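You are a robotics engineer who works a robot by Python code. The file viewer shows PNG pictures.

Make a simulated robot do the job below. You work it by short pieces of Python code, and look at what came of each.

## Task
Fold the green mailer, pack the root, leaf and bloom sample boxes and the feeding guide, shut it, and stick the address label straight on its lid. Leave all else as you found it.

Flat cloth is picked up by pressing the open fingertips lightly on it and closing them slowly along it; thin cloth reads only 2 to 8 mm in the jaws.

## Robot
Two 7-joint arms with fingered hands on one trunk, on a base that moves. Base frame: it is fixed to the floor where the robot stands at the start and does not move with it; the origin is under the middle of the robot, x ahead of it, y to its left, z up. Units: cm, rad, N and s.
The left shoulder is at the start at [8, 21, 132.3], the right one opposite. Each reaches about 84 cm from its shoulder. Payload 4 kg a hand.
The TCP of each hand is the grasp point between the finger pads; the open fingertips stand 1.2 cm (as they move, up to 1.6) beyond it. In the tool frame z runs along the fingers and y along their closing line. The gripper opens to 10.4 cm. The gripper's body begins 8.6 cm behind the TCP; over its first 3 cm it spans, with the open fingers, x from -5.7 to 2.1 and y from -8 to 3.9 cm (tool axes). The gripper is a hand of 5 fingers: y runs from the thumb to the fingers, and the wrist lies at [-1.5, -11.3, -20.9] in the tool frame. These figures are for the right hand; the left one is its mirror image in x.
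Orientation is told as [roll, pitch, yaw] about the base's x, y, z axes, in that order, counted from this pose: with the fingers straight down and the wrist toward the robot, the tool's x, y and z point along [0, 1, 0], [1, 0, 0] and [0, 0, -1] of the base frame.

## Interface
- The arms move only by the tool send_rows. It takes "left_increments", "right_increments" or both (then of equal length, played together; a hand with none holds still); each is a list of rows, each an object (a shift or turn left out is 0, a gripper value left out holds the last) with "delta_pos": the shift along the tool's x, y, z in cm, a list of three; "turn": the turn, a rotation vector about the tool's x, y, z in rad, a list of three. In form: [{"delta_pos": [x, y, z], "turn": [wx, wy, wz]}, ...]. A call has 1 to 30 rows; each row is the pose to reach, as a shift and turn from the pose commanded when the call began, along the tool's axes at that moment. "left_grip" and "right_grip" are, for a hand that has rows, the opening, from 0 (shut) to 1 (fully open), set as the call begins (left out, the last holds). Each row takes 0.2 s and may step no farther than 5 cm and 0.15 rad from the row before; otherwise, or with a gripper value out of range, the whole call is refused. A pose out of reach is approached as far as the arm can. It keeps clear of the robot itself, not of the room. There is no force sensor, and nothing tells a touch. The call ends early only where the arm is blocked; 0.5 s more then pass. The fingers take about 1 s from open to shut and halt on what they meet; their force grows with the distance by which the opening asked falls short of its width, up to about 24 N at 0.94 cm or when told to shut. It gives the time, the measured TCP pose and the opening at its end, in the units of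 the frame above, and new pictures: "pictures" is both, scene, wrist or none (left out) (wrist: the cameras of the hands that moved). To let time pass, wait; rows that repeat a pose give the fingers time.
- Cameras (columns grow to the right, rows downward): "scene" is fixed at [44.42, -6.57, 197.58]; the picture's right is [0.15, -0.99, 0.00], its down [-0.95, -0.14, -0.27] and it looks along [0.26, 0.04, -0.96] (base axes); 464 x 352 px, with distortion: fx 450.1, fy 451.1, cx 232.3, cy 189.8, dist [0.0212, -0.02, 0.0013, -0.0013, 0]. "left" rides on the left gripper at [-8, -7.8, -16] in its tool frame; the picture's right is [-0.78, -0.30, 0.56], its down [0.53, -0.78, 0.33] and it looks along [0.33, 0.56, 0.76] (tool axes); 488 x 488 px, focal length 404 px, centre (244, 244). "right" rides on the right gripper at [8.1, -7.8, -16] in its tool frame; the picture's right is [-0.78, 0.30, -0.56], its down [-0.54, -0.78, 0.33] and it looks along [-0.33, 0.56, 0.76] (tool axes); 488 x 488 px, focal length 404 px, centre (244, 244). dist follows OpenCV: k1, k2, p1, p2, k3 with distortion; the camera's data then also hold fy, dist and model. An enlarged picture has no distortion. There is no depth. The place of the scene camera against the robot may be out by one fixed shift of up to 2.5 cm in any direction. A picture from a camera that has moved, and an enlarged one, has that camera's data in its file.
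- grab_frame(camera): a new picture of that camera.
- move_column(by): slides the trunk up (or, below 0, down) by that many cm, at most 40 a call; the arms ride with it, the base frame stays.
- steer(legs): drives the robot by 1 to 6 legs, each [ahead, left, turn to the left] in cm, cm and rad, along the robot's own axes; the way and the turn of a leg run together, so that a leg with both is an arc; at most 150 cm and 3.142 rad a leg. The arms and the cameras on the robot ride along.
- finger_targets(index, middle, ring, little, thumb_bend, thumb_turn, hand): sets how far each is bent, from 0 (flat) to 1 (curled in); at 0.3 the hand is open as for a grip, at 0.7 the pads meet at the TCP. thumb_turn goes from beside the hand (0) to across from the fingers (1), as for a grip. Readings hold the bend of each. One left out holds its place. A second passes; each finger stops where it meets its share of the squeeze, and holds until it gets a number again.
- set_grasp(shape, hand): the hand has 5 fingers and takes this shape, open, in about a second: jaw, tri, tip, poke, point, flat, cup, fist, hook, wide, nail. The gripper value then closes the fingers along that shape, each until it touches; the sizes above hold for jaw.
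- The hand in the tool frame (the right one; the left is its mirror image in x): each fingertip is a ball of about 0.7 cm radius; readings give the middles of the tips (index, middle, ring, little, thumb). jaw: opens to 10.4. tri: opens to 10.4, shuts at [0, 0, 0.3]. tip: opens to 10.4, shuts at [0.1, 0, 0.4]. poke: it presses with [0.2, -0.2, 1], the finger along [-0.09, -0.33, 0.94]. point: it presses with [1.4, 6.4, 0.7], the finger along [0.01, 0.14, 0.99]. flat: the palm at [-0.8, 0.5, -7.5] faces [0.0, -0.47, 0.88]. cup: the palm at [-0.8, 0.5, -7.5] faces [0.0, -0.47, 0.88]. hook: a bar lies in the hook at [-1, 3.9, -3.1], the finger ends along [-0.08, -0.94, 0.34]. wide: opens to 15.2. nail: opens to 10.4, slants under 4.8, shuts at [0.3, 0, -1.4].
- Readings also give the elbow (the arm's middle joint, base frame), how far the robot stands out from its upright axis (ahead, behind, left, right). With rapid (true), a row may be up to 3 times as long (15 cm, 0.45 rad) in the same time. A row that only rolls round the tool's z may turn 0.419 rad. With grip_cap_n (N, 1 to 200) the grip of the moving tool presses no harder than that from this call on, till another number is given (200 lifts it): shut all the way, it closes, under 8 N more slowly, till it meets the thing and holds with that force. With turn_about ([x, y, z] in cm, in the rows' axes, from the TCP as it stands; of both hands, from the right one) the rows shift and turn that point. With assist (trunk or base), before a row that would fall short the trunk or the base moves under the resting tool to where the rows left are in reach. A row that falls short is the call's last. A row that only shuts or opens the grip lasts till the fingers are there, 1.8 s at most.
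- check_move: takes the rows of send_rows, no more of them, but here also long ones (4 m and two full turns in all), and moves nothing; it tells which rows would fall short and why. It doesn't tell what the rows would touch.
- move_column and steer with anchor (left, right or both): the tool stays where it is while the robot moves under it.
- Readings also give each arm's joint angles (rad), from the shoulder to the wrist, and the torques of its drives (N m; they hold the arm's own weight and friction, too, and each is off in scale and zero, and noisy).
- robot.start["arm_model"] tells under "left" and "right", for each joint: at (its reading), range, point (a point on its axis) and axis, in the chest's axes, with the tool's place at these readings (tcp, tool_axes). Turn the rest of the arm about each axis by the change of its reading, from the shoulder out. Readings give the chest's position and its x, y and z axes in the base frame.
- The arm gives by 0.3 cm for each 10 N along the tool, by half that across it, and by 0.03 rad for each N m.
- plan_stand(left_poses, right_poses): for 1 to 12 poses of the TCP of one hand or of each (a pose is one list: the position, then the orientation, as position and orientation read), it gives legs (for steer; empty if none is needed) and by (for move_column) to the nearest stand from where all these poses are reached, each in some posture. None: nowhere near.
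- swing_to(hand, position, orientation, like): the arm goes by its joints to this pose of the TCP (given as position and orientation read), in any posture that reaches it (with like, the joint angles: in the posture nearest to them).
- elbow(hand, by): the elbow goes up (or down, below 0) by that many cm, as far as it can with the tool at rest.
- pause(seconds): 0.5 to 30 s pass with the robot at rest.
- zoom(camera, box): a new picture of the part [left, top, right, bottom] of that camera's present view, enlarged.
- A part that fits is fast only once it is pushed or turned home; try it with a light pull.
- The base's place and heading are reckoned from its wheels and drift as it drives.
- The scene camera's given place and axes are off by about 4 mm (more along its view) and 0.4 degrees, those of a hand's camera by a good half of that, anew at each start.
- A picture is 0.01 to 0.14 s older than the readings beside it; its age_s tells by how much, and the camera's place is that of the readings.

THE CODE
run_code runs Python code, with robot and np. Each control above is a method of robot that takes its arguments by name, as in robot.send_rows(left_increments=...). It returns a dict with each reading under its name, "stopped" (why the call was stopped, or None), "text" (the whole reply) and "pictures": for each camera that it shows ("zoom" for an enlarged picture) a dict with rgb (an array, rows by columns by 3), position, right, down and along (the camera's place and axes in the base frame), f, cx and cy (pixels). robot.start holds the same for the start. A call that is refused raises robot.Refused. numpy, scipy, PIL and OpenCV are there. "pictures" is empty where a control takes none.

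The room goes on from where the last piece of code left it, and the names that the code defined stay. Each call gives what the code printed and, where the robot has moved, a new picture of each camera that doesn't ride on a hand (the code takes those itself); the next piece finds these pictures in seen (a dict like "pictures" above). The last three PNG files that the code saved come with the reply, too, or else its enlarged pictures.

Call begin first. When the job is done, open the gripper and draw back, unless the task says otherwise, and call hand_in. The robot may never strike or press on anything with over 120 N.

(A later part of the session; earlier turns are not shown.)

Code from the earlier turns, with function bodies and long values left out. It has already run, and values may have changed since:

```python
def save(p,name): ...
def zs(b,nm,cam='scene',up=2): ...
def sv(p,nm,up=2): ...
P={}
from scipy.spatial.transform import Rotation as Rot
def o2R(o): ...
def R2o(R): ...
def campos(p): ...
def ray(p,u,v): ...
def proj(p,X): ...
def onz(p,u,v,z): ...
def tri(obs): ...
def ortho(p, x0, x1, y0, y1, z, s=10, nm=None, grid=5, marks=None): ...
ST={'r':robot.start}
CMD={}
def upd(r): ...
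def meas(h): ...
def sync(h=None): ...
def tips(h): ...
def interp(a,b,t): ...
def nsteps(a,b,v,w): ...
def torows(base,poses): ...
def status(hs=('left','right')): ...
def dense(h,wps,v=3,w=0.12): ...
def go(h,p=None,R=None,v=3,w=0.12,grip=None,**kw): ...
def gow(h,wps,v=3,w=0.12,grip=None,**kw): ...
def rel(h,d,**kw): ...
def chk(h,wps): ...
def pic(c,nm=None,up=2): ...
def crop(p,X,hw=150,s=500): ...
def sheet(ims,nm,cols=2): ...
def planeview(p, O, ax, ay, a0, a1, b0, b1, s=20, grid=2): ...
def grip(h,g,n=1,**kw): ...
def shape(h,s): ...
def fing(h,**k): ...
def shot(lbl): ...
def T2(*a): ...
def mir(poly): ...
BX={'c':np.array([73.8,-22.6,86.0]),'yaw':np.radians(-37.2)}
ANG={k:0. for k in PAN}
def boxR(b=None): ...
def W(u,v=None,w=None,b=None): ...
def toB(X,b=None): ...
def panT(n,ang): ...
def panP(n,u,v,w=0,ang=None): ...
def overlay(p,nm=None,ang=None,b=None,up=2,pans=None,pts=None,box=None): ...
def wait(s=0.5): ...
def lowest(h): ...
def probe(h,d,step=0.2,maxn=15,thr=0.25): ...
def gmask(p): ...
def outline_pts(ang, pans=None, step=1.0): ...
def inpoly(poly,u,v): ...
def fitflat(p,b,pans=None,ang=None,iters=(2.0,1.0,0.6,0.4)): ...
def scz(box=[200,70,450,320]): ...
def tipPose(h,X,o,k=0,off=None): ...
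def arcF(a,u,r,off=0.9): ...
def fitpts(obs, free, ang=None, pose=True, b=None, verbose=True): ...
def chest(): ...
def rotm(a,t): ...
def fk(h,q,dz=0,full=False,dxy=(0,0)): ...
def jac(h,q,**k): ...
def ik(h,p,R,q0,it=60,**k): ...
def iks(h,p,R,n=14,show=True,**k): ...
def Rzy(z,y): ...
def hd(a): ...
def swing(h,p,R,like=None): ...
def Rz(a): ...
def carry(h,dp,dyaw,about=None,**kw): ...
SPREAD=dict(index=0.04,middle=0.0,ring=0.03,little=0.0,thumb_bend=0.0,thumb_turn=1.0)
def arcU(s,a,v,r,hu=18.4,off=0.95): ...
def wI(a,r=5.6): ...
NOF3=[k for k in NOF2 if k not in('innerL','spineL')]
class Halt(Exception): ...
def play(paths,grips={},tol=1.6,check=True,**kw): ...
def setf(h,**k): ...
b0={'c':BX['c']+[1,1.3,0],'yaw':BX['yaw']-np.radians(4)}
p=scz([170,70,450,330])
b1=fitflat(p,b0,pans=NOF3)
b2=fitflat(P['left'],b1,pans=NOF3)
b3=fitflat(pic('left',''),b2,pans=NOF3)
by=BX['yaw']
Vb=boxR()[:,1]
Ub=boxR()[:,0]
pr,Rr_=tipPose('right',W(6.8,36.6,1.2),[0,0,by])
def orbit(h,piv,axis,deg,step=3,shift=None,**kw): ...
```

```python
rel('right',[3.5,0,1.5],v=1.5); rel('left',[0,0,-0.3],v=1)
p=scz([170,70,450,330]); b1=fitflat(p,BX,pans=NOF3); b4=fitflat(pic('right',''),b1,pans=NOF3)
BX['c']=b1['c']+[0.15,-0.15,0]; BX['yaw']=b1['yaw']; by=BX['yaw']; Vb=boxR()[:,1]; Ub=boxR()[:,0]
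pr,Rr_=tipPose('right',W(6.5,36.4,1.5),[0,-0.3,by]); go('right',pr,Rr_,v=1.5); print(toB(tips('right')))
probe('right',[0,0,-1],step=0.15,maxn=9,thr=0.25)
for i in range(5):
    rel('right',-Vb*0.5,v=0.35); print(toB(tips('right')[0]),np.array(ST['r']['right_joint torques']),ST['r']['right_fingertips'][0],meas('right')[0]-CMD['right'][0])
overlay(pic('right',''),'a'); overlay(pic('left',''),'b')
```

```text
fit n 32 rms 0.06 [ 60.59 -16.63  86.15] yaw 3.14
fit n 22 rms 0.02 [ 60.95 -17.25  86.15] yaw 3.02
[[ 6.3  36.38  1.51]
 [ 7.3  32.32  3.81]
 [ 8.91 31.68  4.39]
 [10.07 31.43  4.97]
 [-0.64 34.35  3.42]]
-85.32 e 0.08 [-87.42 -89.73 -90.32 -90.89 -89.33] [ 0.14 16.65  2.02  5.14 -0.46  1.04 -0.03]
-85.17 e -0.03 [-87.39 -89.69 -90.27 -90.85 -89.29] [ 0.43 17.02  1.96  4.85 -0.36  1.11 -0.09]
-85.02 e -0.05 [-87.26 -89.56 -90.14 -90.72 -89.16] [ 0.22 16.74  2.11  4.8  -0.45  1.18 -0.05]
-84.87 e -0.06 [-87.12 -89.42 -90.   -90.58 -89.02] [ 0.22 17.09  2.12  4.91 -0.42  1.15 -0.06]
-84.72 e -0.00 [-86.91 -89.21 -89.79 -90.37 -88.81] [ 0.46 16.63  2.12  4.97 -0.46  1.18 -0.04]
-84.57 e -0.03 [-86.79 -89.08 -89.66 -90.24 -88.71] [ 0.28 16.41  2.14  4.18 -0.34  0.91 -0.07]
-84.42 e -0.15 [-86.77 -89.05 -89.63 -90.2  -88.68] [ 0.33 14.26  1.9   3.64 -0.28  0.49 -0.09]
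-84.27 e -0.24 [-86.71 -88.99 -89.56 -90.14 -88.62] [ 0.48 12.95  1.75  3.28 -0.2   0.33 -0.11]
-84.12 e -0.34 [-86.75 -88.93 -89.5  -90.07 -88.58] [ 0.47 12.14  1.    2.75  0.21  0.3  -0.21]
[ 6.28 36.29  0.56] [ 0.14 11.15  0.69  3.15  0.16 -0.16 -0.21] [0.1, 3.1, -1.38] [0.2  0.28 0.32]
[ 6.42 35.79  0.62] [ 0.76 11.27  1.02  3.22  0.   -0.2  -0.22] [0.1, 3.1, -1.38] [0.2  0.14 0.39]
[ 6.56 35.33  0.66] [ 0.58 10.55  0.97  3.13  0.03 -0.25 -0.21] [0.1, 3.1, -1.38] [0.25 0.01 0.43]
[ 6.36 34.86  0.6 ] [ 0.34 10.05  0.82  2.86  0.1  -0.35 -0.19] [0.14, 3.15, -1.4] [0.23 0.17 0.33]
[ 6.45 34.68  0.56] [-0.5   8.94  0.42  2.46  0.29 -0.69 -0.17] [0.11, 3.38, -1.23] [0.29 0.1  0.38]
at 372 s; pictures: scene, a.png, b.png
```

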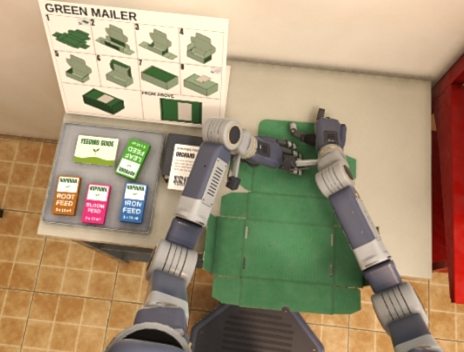

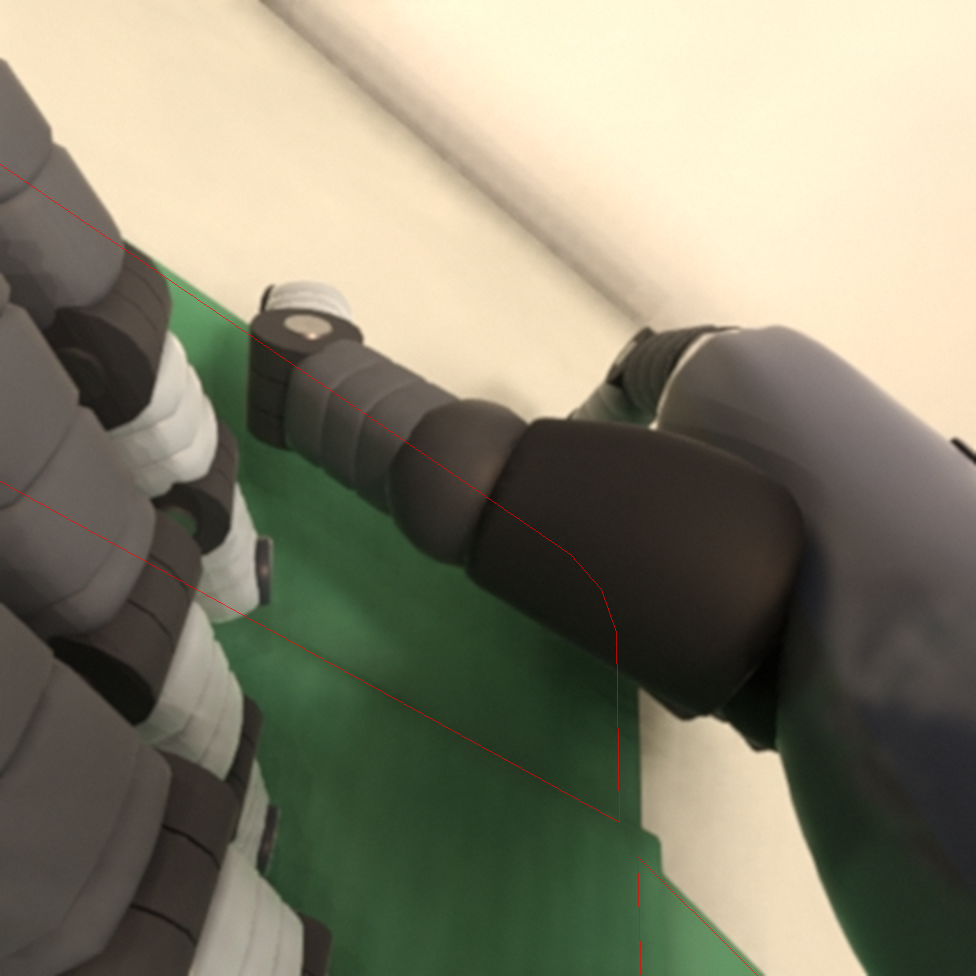

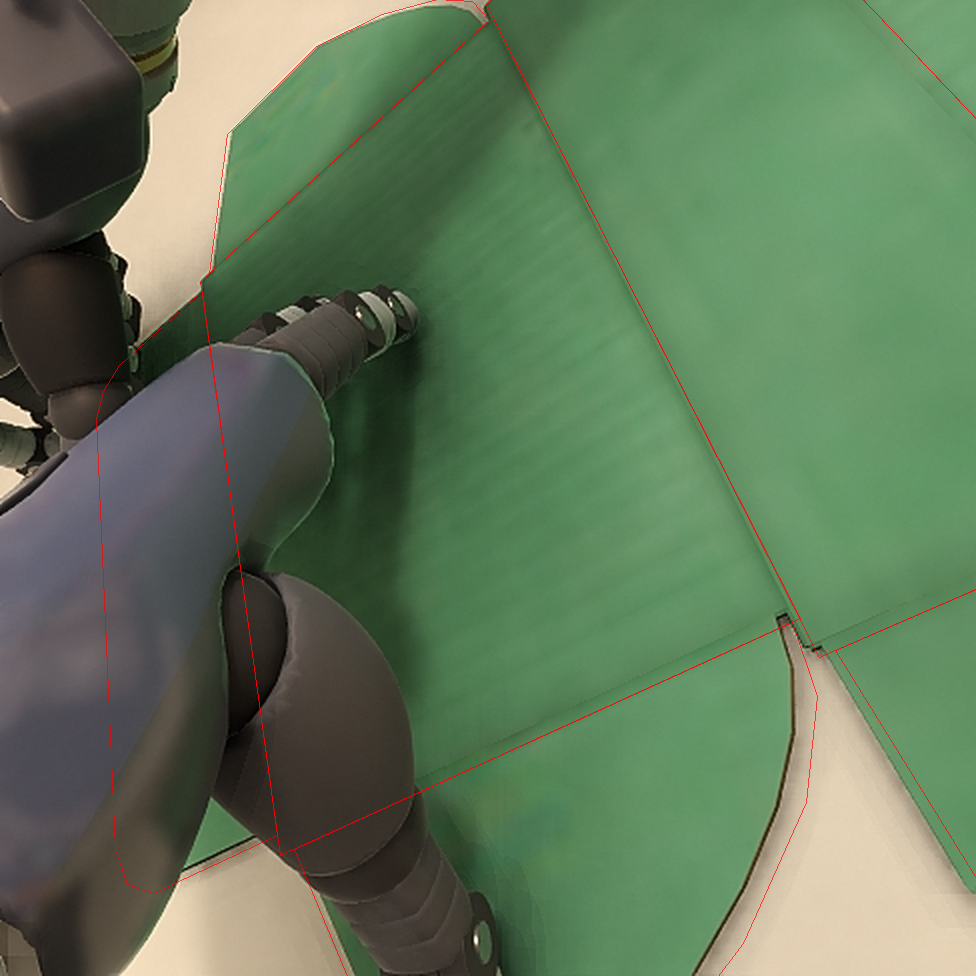

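```python
rel('right',-Vb*0.4,v=0.2)
for i in range(3):
    rel('right',[0,0,0.55],v=0.2); print(toB(tips('right')[0]),np.array(ST['r']['right_joint torques']),ST['r']['right_fingertips'][0],meas('right')[0]-CMD['right'][0])
overlay(pic('right',''),'a',pans=['tuck','lid']); overlay(pic('left',''),'b',pans=['tuck','lid'])
```

```text
[ 6.38 34.3   0.77] [-0.55 12.82  1.18  4.72 -0.15  0.36 -0.07] [0.13, 3.51, -1.17] [0.14 0.14 0.08]
[ 6.47 34.17  1.27] [-0.1  13.04  1.1   5.09  0.01  0.52 -0.13] [0.13, 3.51, -1.17] [0.01 0.05 0.05]
[ 6.4  33.3   1.76] [ 0.29 16.16  2.16  4.77 -0.48  1.21 -0.04] [0.09, 2.89, -1.41] [-0.2   0.15 -0.06]
at 376 s; pictures: scene, a.png, b.png
```

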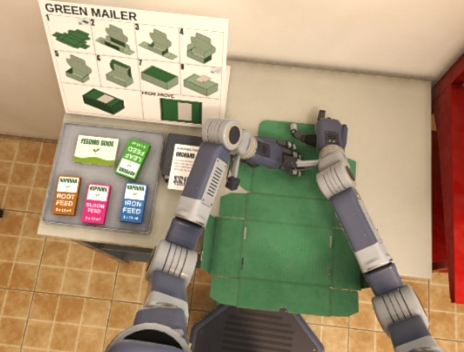

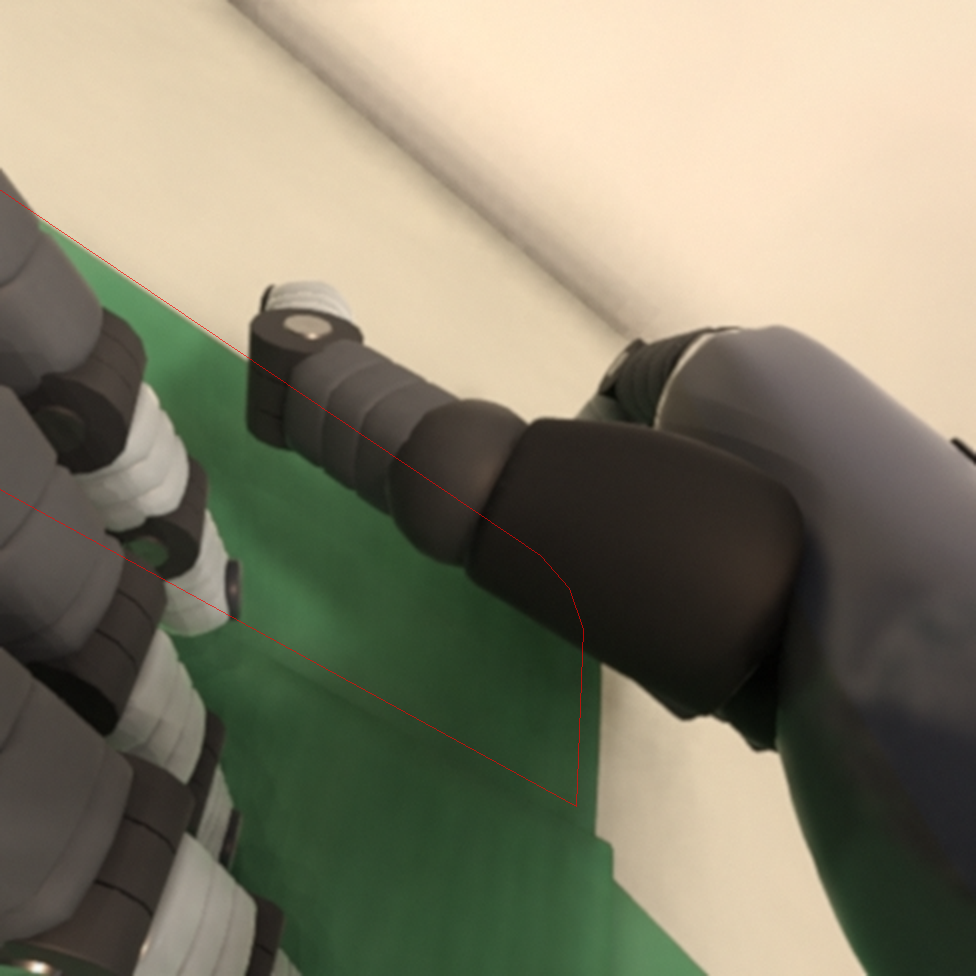

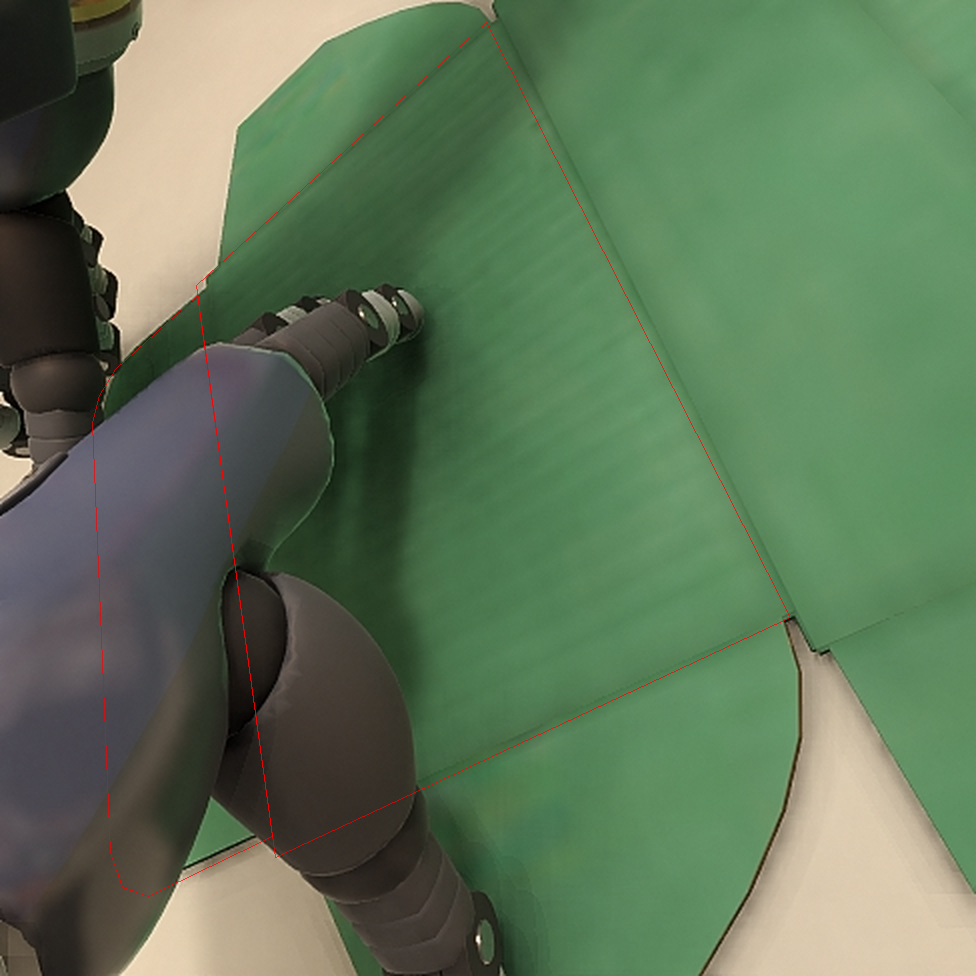

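```python
rel('right',[5,0,3],v=1.5); rel('left',[0,0,2],v=0.7); rel('left',[0,-2,12])
shape('right','hook'); wait(1); HOOK=np.array(ST['r']['right_fingertips']); print(HOOK)
shape('left','jaw'); grip('left',0.15)
go('left',[62,-6,102],[0,0,-1.2])
p=scz([170,70,450,330]); b1=fitflat(p,BX,pans=NOF3); BX['c']=b1['c']+[0.1,0,0]; BX['yaw']=b1['yaw']; by=BX['yaw']; Vb=boxR()[:,1]; Ub=boxR()[:,0]
pr,Rr_=tipPose('right',W(3,37.2,1.6),[0,0,by],k=1); go('right',pr+[0,0,2],Rr_); go('right',pr,Rr_,v=1); print(toB(tips('right')))
probe('right',[0,0,-1],step=0.15,maxn=9,thr=0.12)
print(chk('left',[(W(-5,-10,8),[0,0,-1.45]),(W(-5,-10,0),[0,0,-1.45])])); overlay(p,'a'); pic('right','b')
```

```text
[[ 0.81  3.39 -1.66]
 [-1.01  3.66 -1.06]
 [-2.73  3.03 -1.62]
 [-4.63  2.08 -3.01]
 [ 4.88  4.78 -4.21]]
fit n 56 rms 0.06 [ 60.16 -16.38  86.15] yaw 2.78
[[ 1.24 36.93  2.26]
 [ 3.06 37.19  1.66]
 [ 4.78 36.56  2.22]
 [ 6.67 35.6   3.61]
 [-2.83 38.33  4.8 ]]
-86.54 e -0.10 [-88.31 -87.71 -88.27 -89.66 -90.85] [ 0.16 20.35  1.82  4.53 -0.35  1.06 -0.06]
-86.39 e 0.01 [-88.05 -87.45 -88.01 -89.4  -90.59] [ 0.18 20.56  1.82  4.44 -0.37  1.11 -0.07]
-86.24 e 0.02 [-87.89 -87.29 -87.85 -89.24 -90.43] [ 0.41 20.34  1.83  4.53 -0.35  1.01 -0.08]
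-86.09 e -0.01 [-87.77 -87.18 -87.74 -89.13 -90.32] [ 0.71 19.52  1.82  4.51 -0.28  1.09 -0.13]
-85.94 e 0.07 [-87.54 -86.94 -87.5  -88.89 -90.08] [ 0.16 20.57  1.9   4.47 -0.29  1.06 -0.1 ]
-85.79 e -0.01 [-87.47 -86.88 -87.44 -88.83 -90.02] [ 0.37 20.32  1.8   4.62 -0.37  1.03 -0.08]
-85.64 e -0.01 [-87.32 -86.85 -87.29 -88.68 -89.87] [ 0.19 20.17  1.98  4.26 -0.23  1.03 -0.14]
-85.49 e -0.11 [-87.27 -86.69 -87.23 -88.62 -89.83] [ 0.15 17.52  1.34  3.78 -0.23  0.68 -0.08]
-85.34 e -0.28 [-87.31 -86.76 -87.28 -88.67 -89.87] [ 0.07 16.23  1.21  3.7  -0.04  0.6  -0.05]
every row is in reach
left fingertips at the last pose, as now bent (base frame): [[49.7, -13.4, 85.4], [51.4, -13.2, 85.4], [53.0, -13.1, 85.8], [54.6, -13.0, 87.0], [50.0, -10.3, 85.5]]
at 395 s; pictures: scene, a.png, b.png
```

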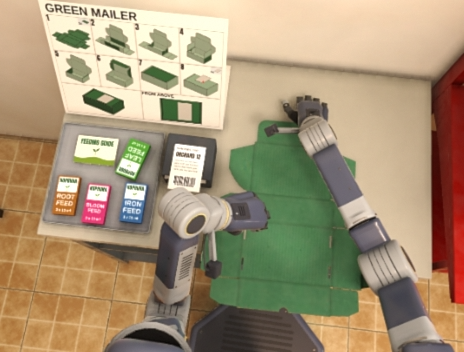

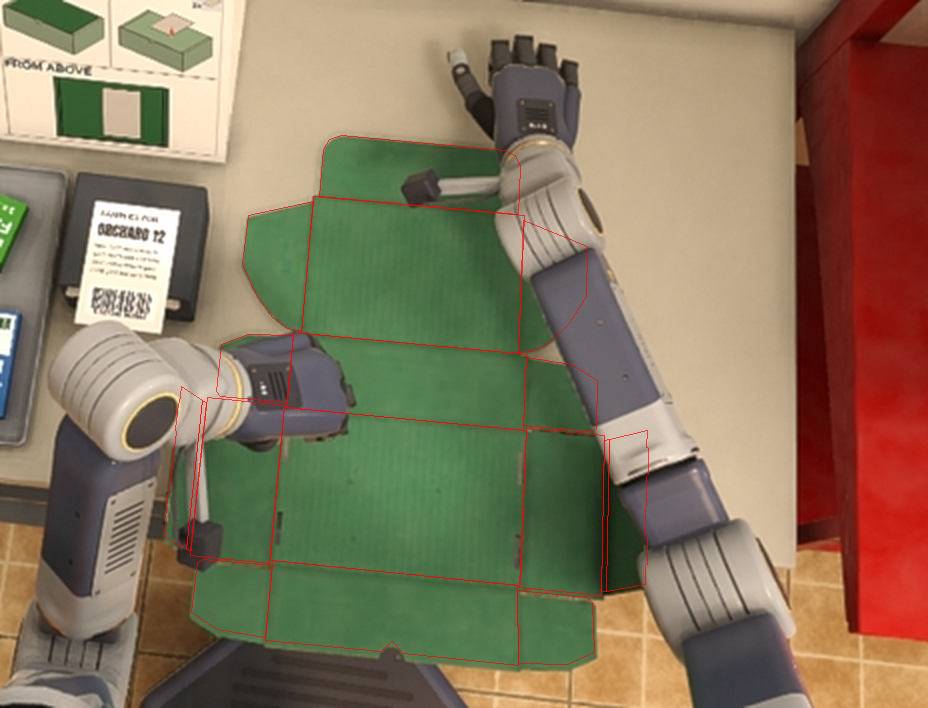

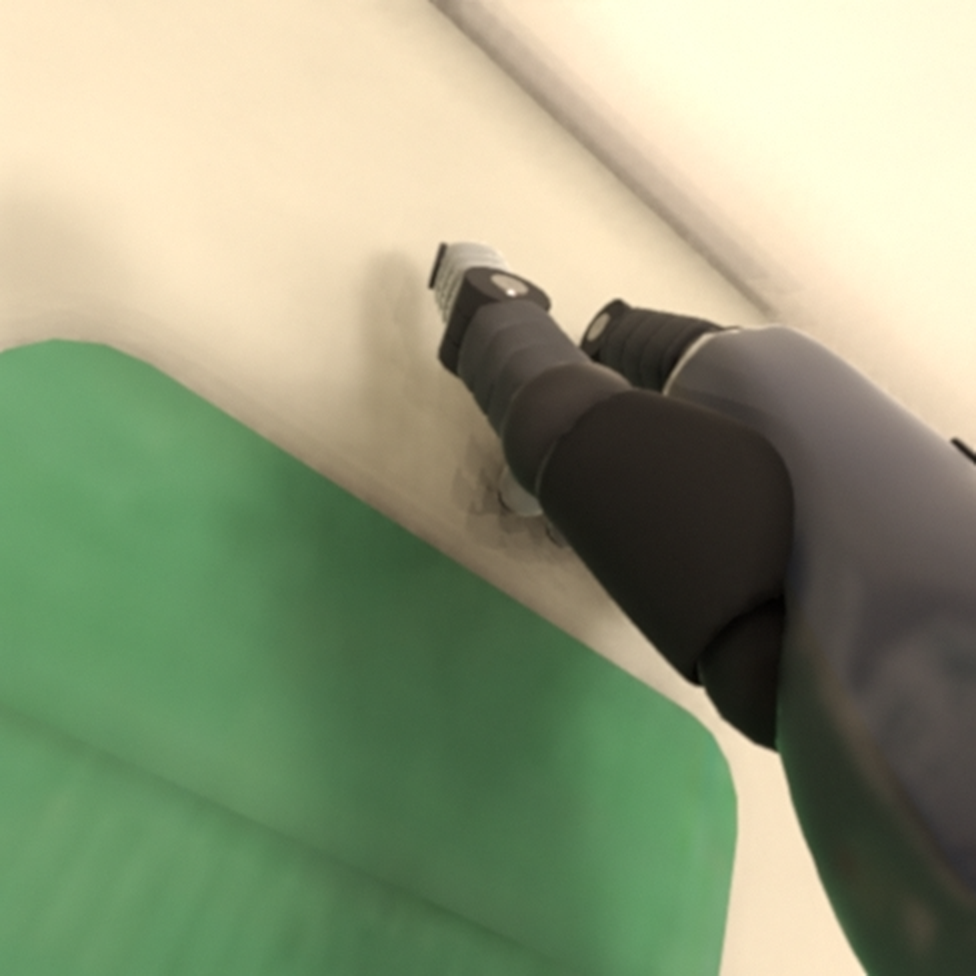

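```python
rel('right',[0,0,0.45],v=1); print(setf('right',little=0.22))
gow('left',[(W(-5,-9.5,9),[0,0,-1.45])]); go('left',W(-5,-9.5,2.2),v=1.5); print(toB(tips('left')))
ims=[]
for i in range(3):
    rel('left',[0,0,-0.9],v=0.3); print(toB(tips('left'))[:,2])
    ims.append(overlay(pic('right',''),pans=['tuck','lid']).resize((488,488)))
ims.append(overlay(scz([170,70,450,330])).resize((488,488)))
sheet(ims,'a')
```

```text
[[ 0.81  3.39 -1.66]
 [-0.95  3.73 -0.89]
 [-2.73  3.03 -1.62]
 [-4.91  6.11 -2.19]
 [ 4.88  4.78 -4.21]]
[[-3.3  -9.82  1.46]
 [-3.42 -8.12  1.41]
 [-3.4  -6.59  1.86]
 [-3.43 -4.94  3.08]
 [-6.51 -9.51  1.61]]
[0.57 0.6  1.05 2.27 0.8 ]
[-0.19 -0.26  0.2   1.42 -0.11]
[-0.91 -0.96 -0.51  0.73 -0.81]
at 407 s; pictures: scene, a.png
```

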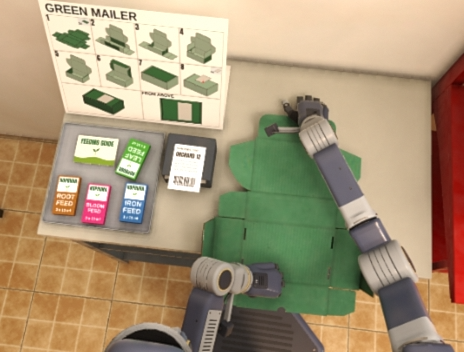

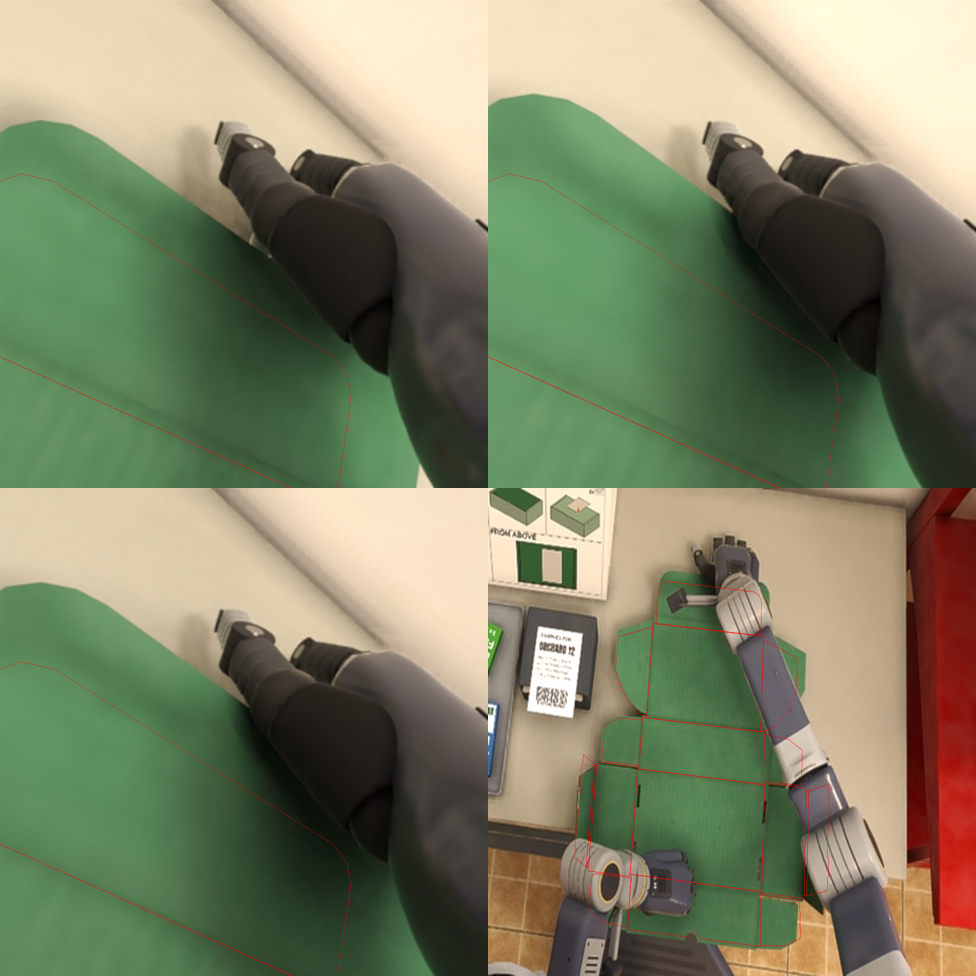

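```python
rel('left',[0,0,1.4],v=0.3)
t=toB(tips('right')[1]); rel('right',Vb*(33.75-t[1]),v=0.7); pic('right','a')
rel('left',[0,0,2],v=0.3); rel('left',[0,0,10]); print(toB(tips('right')))
overlay(pic('right',''),'b',pans=['tuck','lid'])
```

```text
[[ 1.04 33.45  1.32]
 [ 2.8  33.79  0.55]
 [ 4.58 33.08  1.28]
 [ 6.76 36.16  1.86]
 [-3.03 34.83  3.88]]
at 413 s; pictures: scene, a.png, b.png
```

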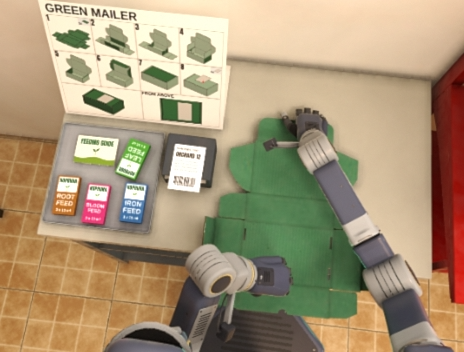

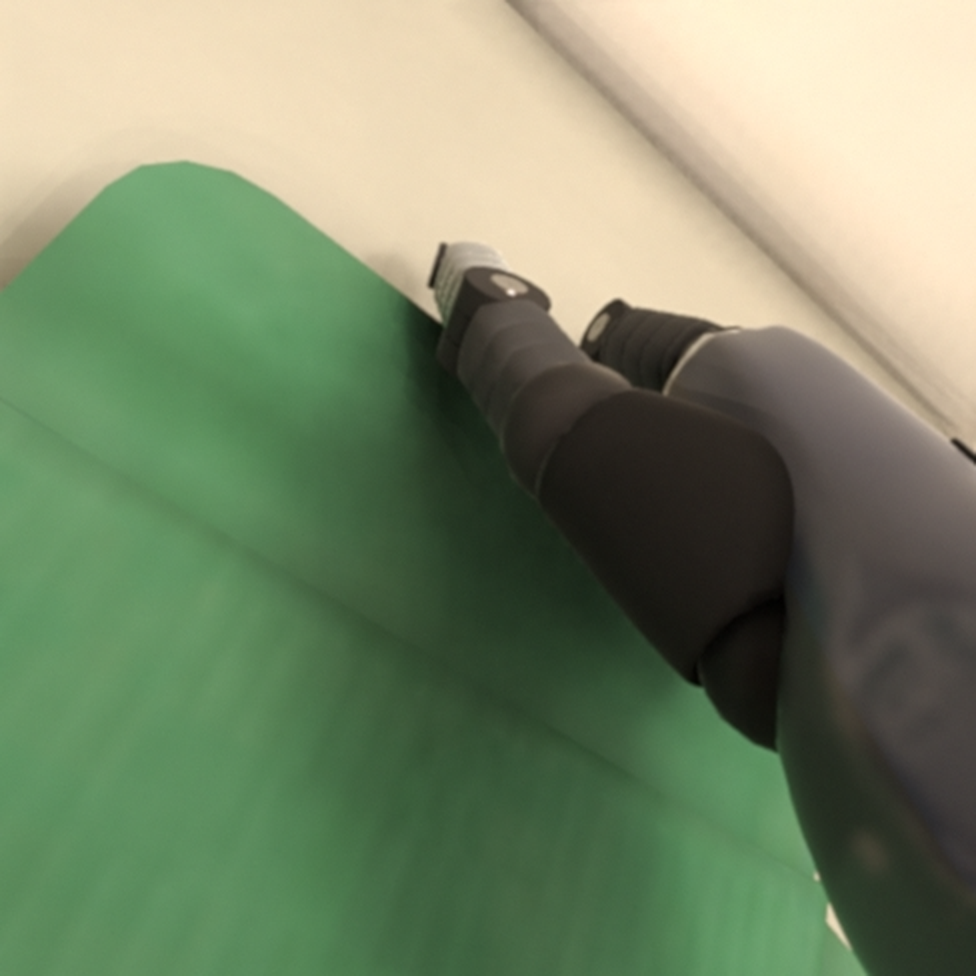

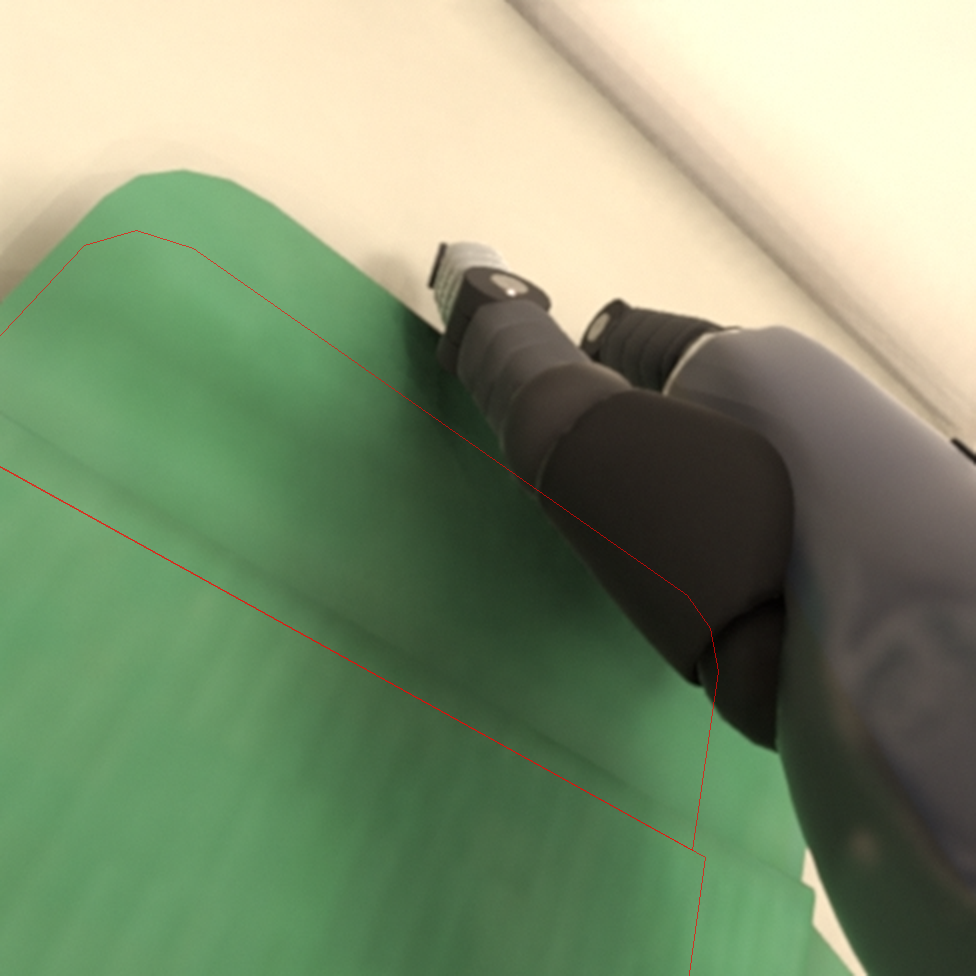

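```python
go('left',[62,-8,102],[0,0,-1.3]); print(setf('left',**SPREAD))
pl,Rl=tipPose('left',W(1.5,22.0,1.3),[0,0.2,by-np.pi/2],k=1)
print(chk('left',[(pl+[-8,0,10],Rl),(pl+[0,0,4],Rl),(pl,Rl)]))
gow('left',[(pl+[-8,1,10],Rl),(pl+[0,0,3],Rl)]); print(toB(tips('left')),tips('left')[4]); pic('left','a')
go('left',pl,Rl,v=0.6); probe('left',[0,0,-1],step=0.25,maxn=7,thr=0.5)
overlay(pic('left',''),'b');overlay(pic('right',''),'c',pans=['tuck','lid'])
```

```text
[[-1.06  9.21 -1.91]
 [ 1.08 10.64 -1.92]
 [ 3.26  9.56 -2.01]
 [ 5.27  7.57 -3.66]
 [-0.33 -7.62 -0.67]]
every row is in reach
left fingertips at the last pose, as now bent (base frame): [[80.2, -15.5, 87.5], [82.4, -16.8, 87.3], [84.5, -15.6, 87.5], [86.5, -14.0, 89.5], [80.2, 1.2, 89.6]]
[[ -0.07  20.05   4.17]
 [  1.33  22.19   3.88]
 [  0.29  24.37   4.19]
 [ -1.33  26.38   6.21]
 [-16.85  20.86   6.34]] [80.28  1.46 92.49]
-87.43 e 0.16 [-87.37 -87.63 -87.54 -89.44 -89.35] [-0.68 10.55  0.86  4.25  0.24  0.21 -0.01]
-87.18 e -0.13 [-87.48 -87.37 -87.52 -89.56 -89.33] [ 0.47  9.69  0.92  3.35 -0.15 -0.13 -0.11]
-86.93 e 0.05 [-87.26 -87.57 -87.46 -89.1  -88.9 ] [-1.08 10.39  0.55  3.46  0.09  0.02 -0.05]
-86.68 e -0.13 [-87.   -87.03 -87.01 -89.14 -88.75] [ 0.85  8.34  0.51  1.89 -0.92 -0.42 -0.1 ]
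-86.43 e -0.16 [-87.09 -86.87 -87.09 -88.98 -88.49] [ 0.2   8.54  0.26  2.19 -0.73 -0.33 -0.11]
-86.18 e -0.32 [-86.84 -86.81 -86.92 -88.91 -88.39] [ 0.03  8.31  0.48  1.6  -0.82 -0.1  -0.03]
-85.93 e -0.45 [-86.95 -86.82 -87.31 -88.87 -88.2 ] [-0.35  7.67 -0.25  1.21 -1.   -0.38 -0.1 ]
at 428 s; pictures: scene, a.png, b.png, c.png
```

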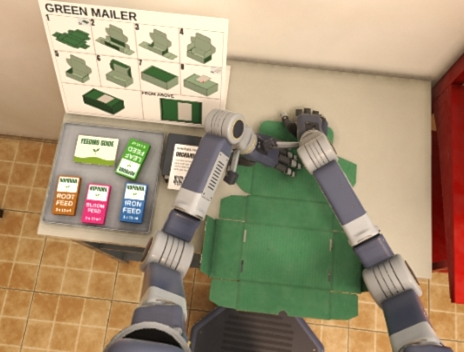

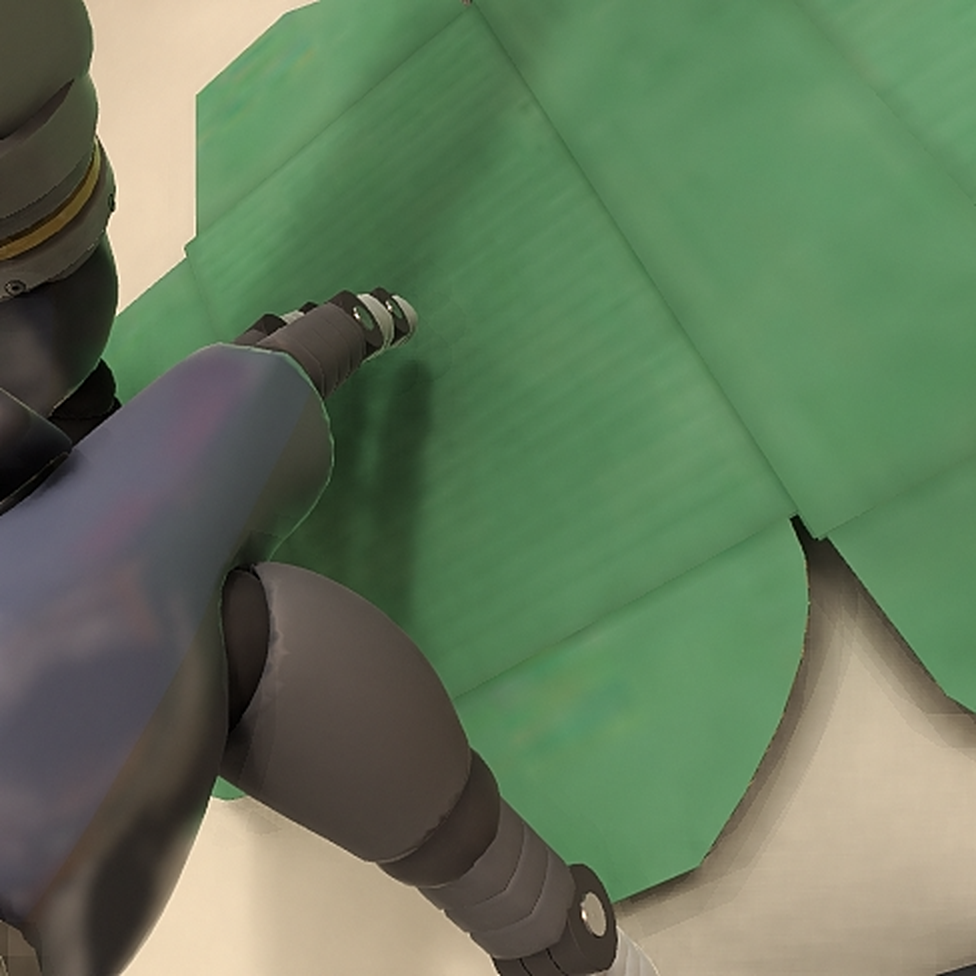

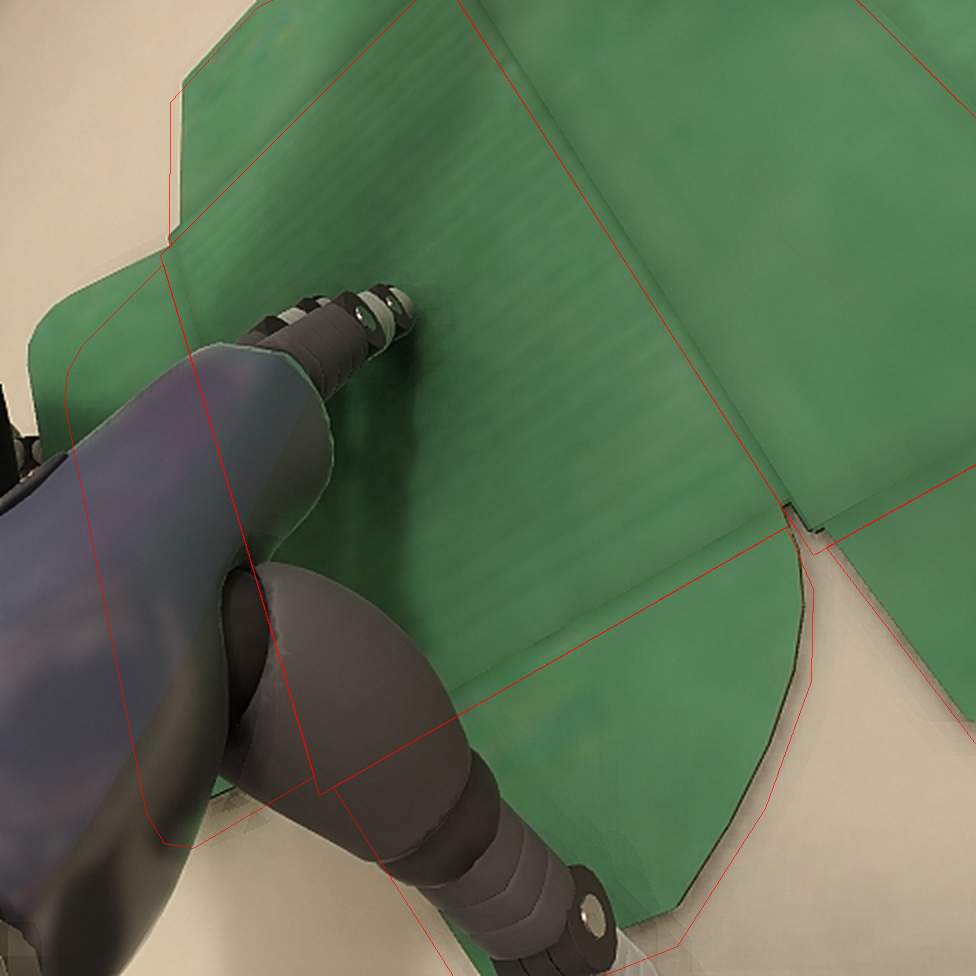

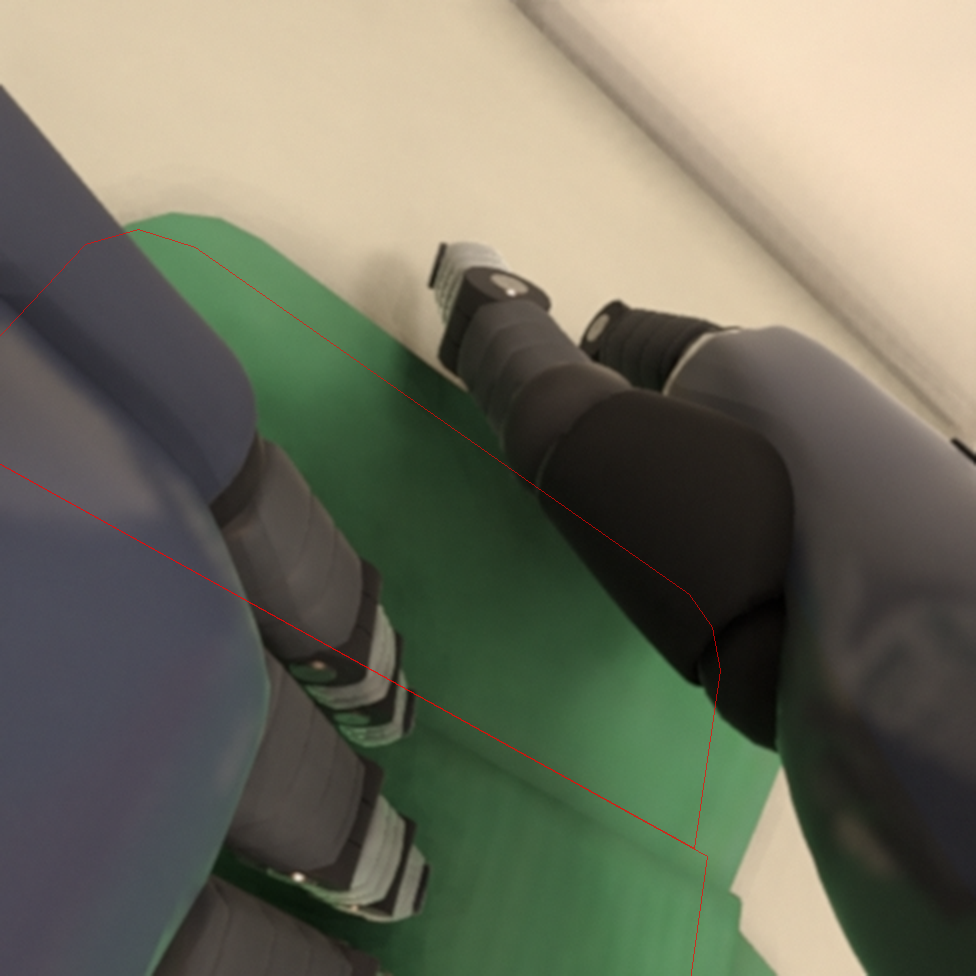

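```python
BX['c']=BX['c']-Vb*0.35+Ub*0.4
t=toB(tips('right')[0]); print(t); u0=t[0]; Rr_=CMD['right'][1]; off=np.array(ST['r']['right_fingertips'][0])
def wT(a,r): return tipPose('right',W(u0,28+r*np.cos(np.radians(a)),r*np.sin(np.radians(a))),Rr_,off=off)
w=[wT(a,np.interp(a,[15,35,90],[5.7,5.3,5.2])) for a in np.arange(19,91,5)]
gow('right',w[:8],v=0.5); print(toB(tips('right')[0])); pic('left','a')
gow('right',w[8:],v=0.5); print(toB(tips('right')[0])); Pb=pic('left','b'); Pc=pic('right','c'); status()
```

```text
[ 0.56 33.66  1.32]
[ 0.51 31.27  4.32]
[ 0.46 28.17  5.34]
left p [81.04 -6.37 86.36] o [ 0.01  0.16 -1.52] err [ 0.33 -0.3   0.43] ang 0.044 gap 15.77 q [ 0.21  0.73 -0.53  1.03  0.81 -1.52 -1.26]
right p [ 84.85 -16.88  89.9 ] o [ 0.   -0.    0.05] err [0.18 0.08 0.21] ang 0.005 gap 3.53 q [-0.04  0.64 -0.67  1.28  0.   -1.27  0.65]
at 432 s; pictures: scene, a.png, b.png, c.png
```

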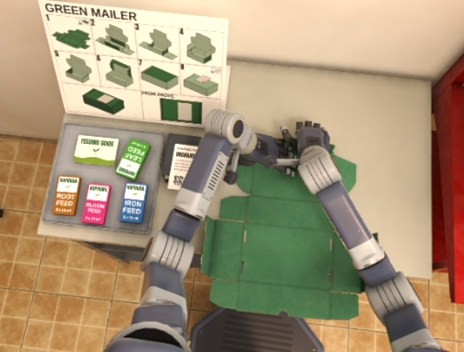

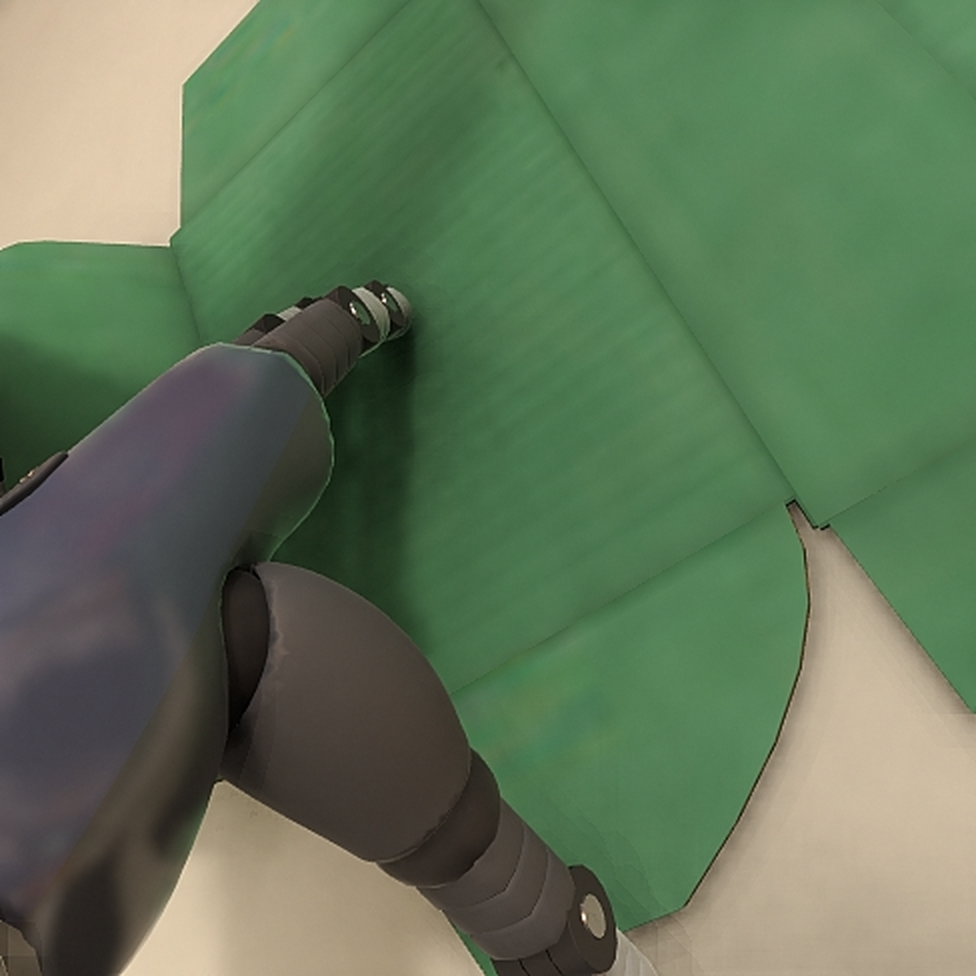

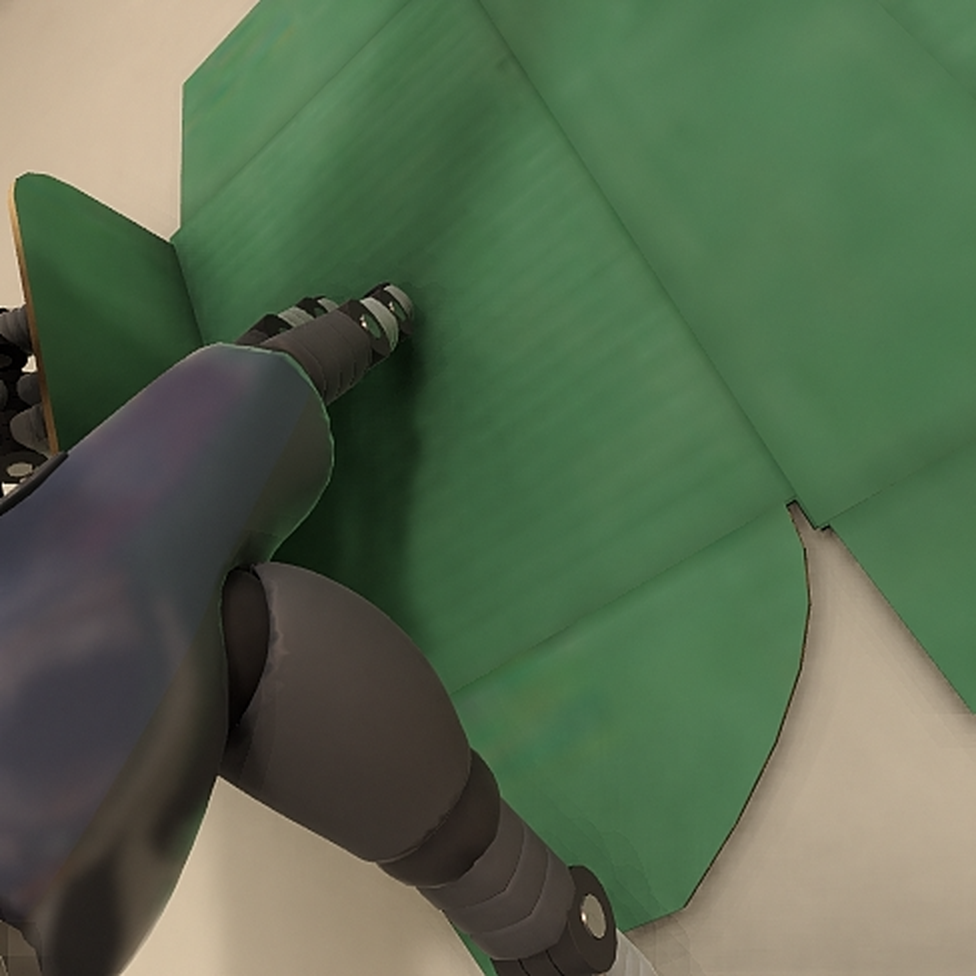

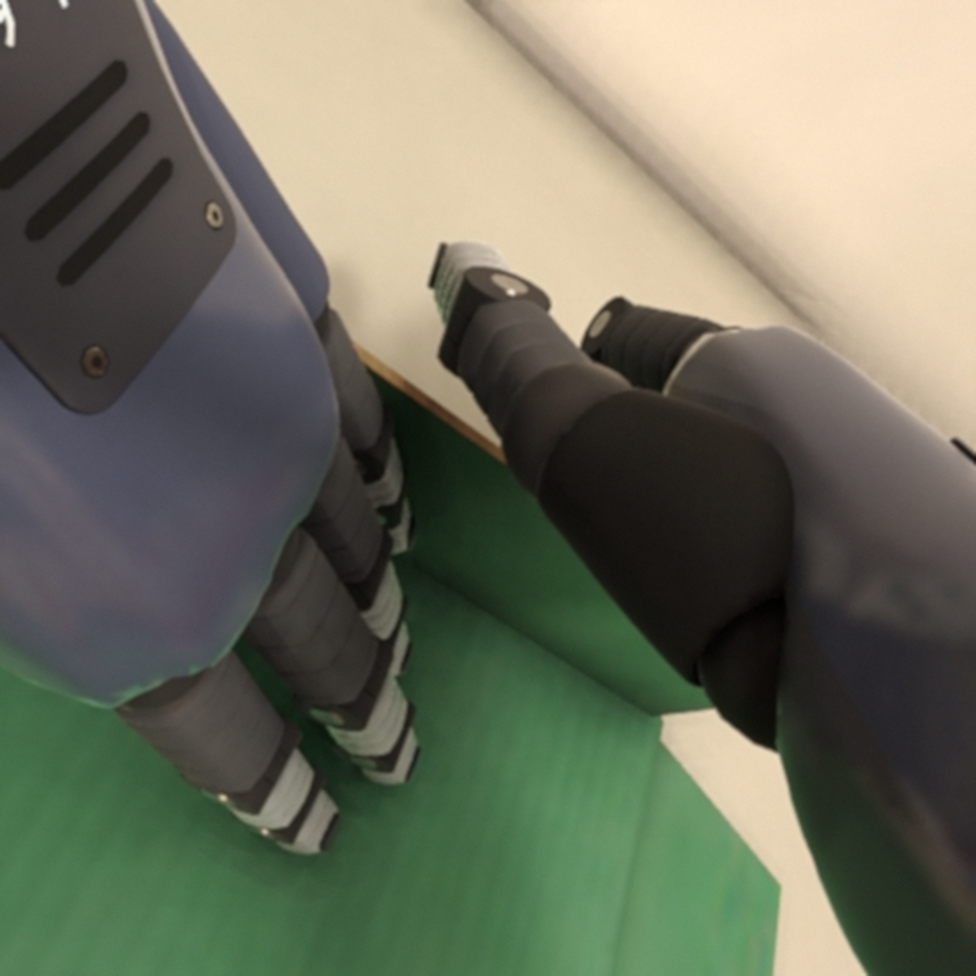

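```python
ANG['tuck']=97
a,b=fitpts([(Pb,171,240,'lid',10.15,28),(Pb,793,499,'lid',-10.15,14.2),(Pb,183,84,'dustR',16.3,25.4),(Pb,686,908,'dustL',-16.3,20.4),(Pb,45,178,'tuck',9.65,33),(Pb,14,192,'tuck',8,34.6)],['tuck'])
wait(10)
rel('right',Vb*2.5-[0,0,0.3],v=0.8); rel('right',Vb*2.5+[0,0,3],v=1); rel('right',[0,0,5]); wait(1)
Pb=pic('left','b'); Pc=pic('right','c')
```

```text
{'tuck': np.float64(93.7)} [ 59.63 -16.75  86.15] yaw 2.5 res [ -5   0   7  -4  -8   5  -1  10  -3  -6 -16 -14]
at 447 s; pictures: scene, b.png, c.png
```

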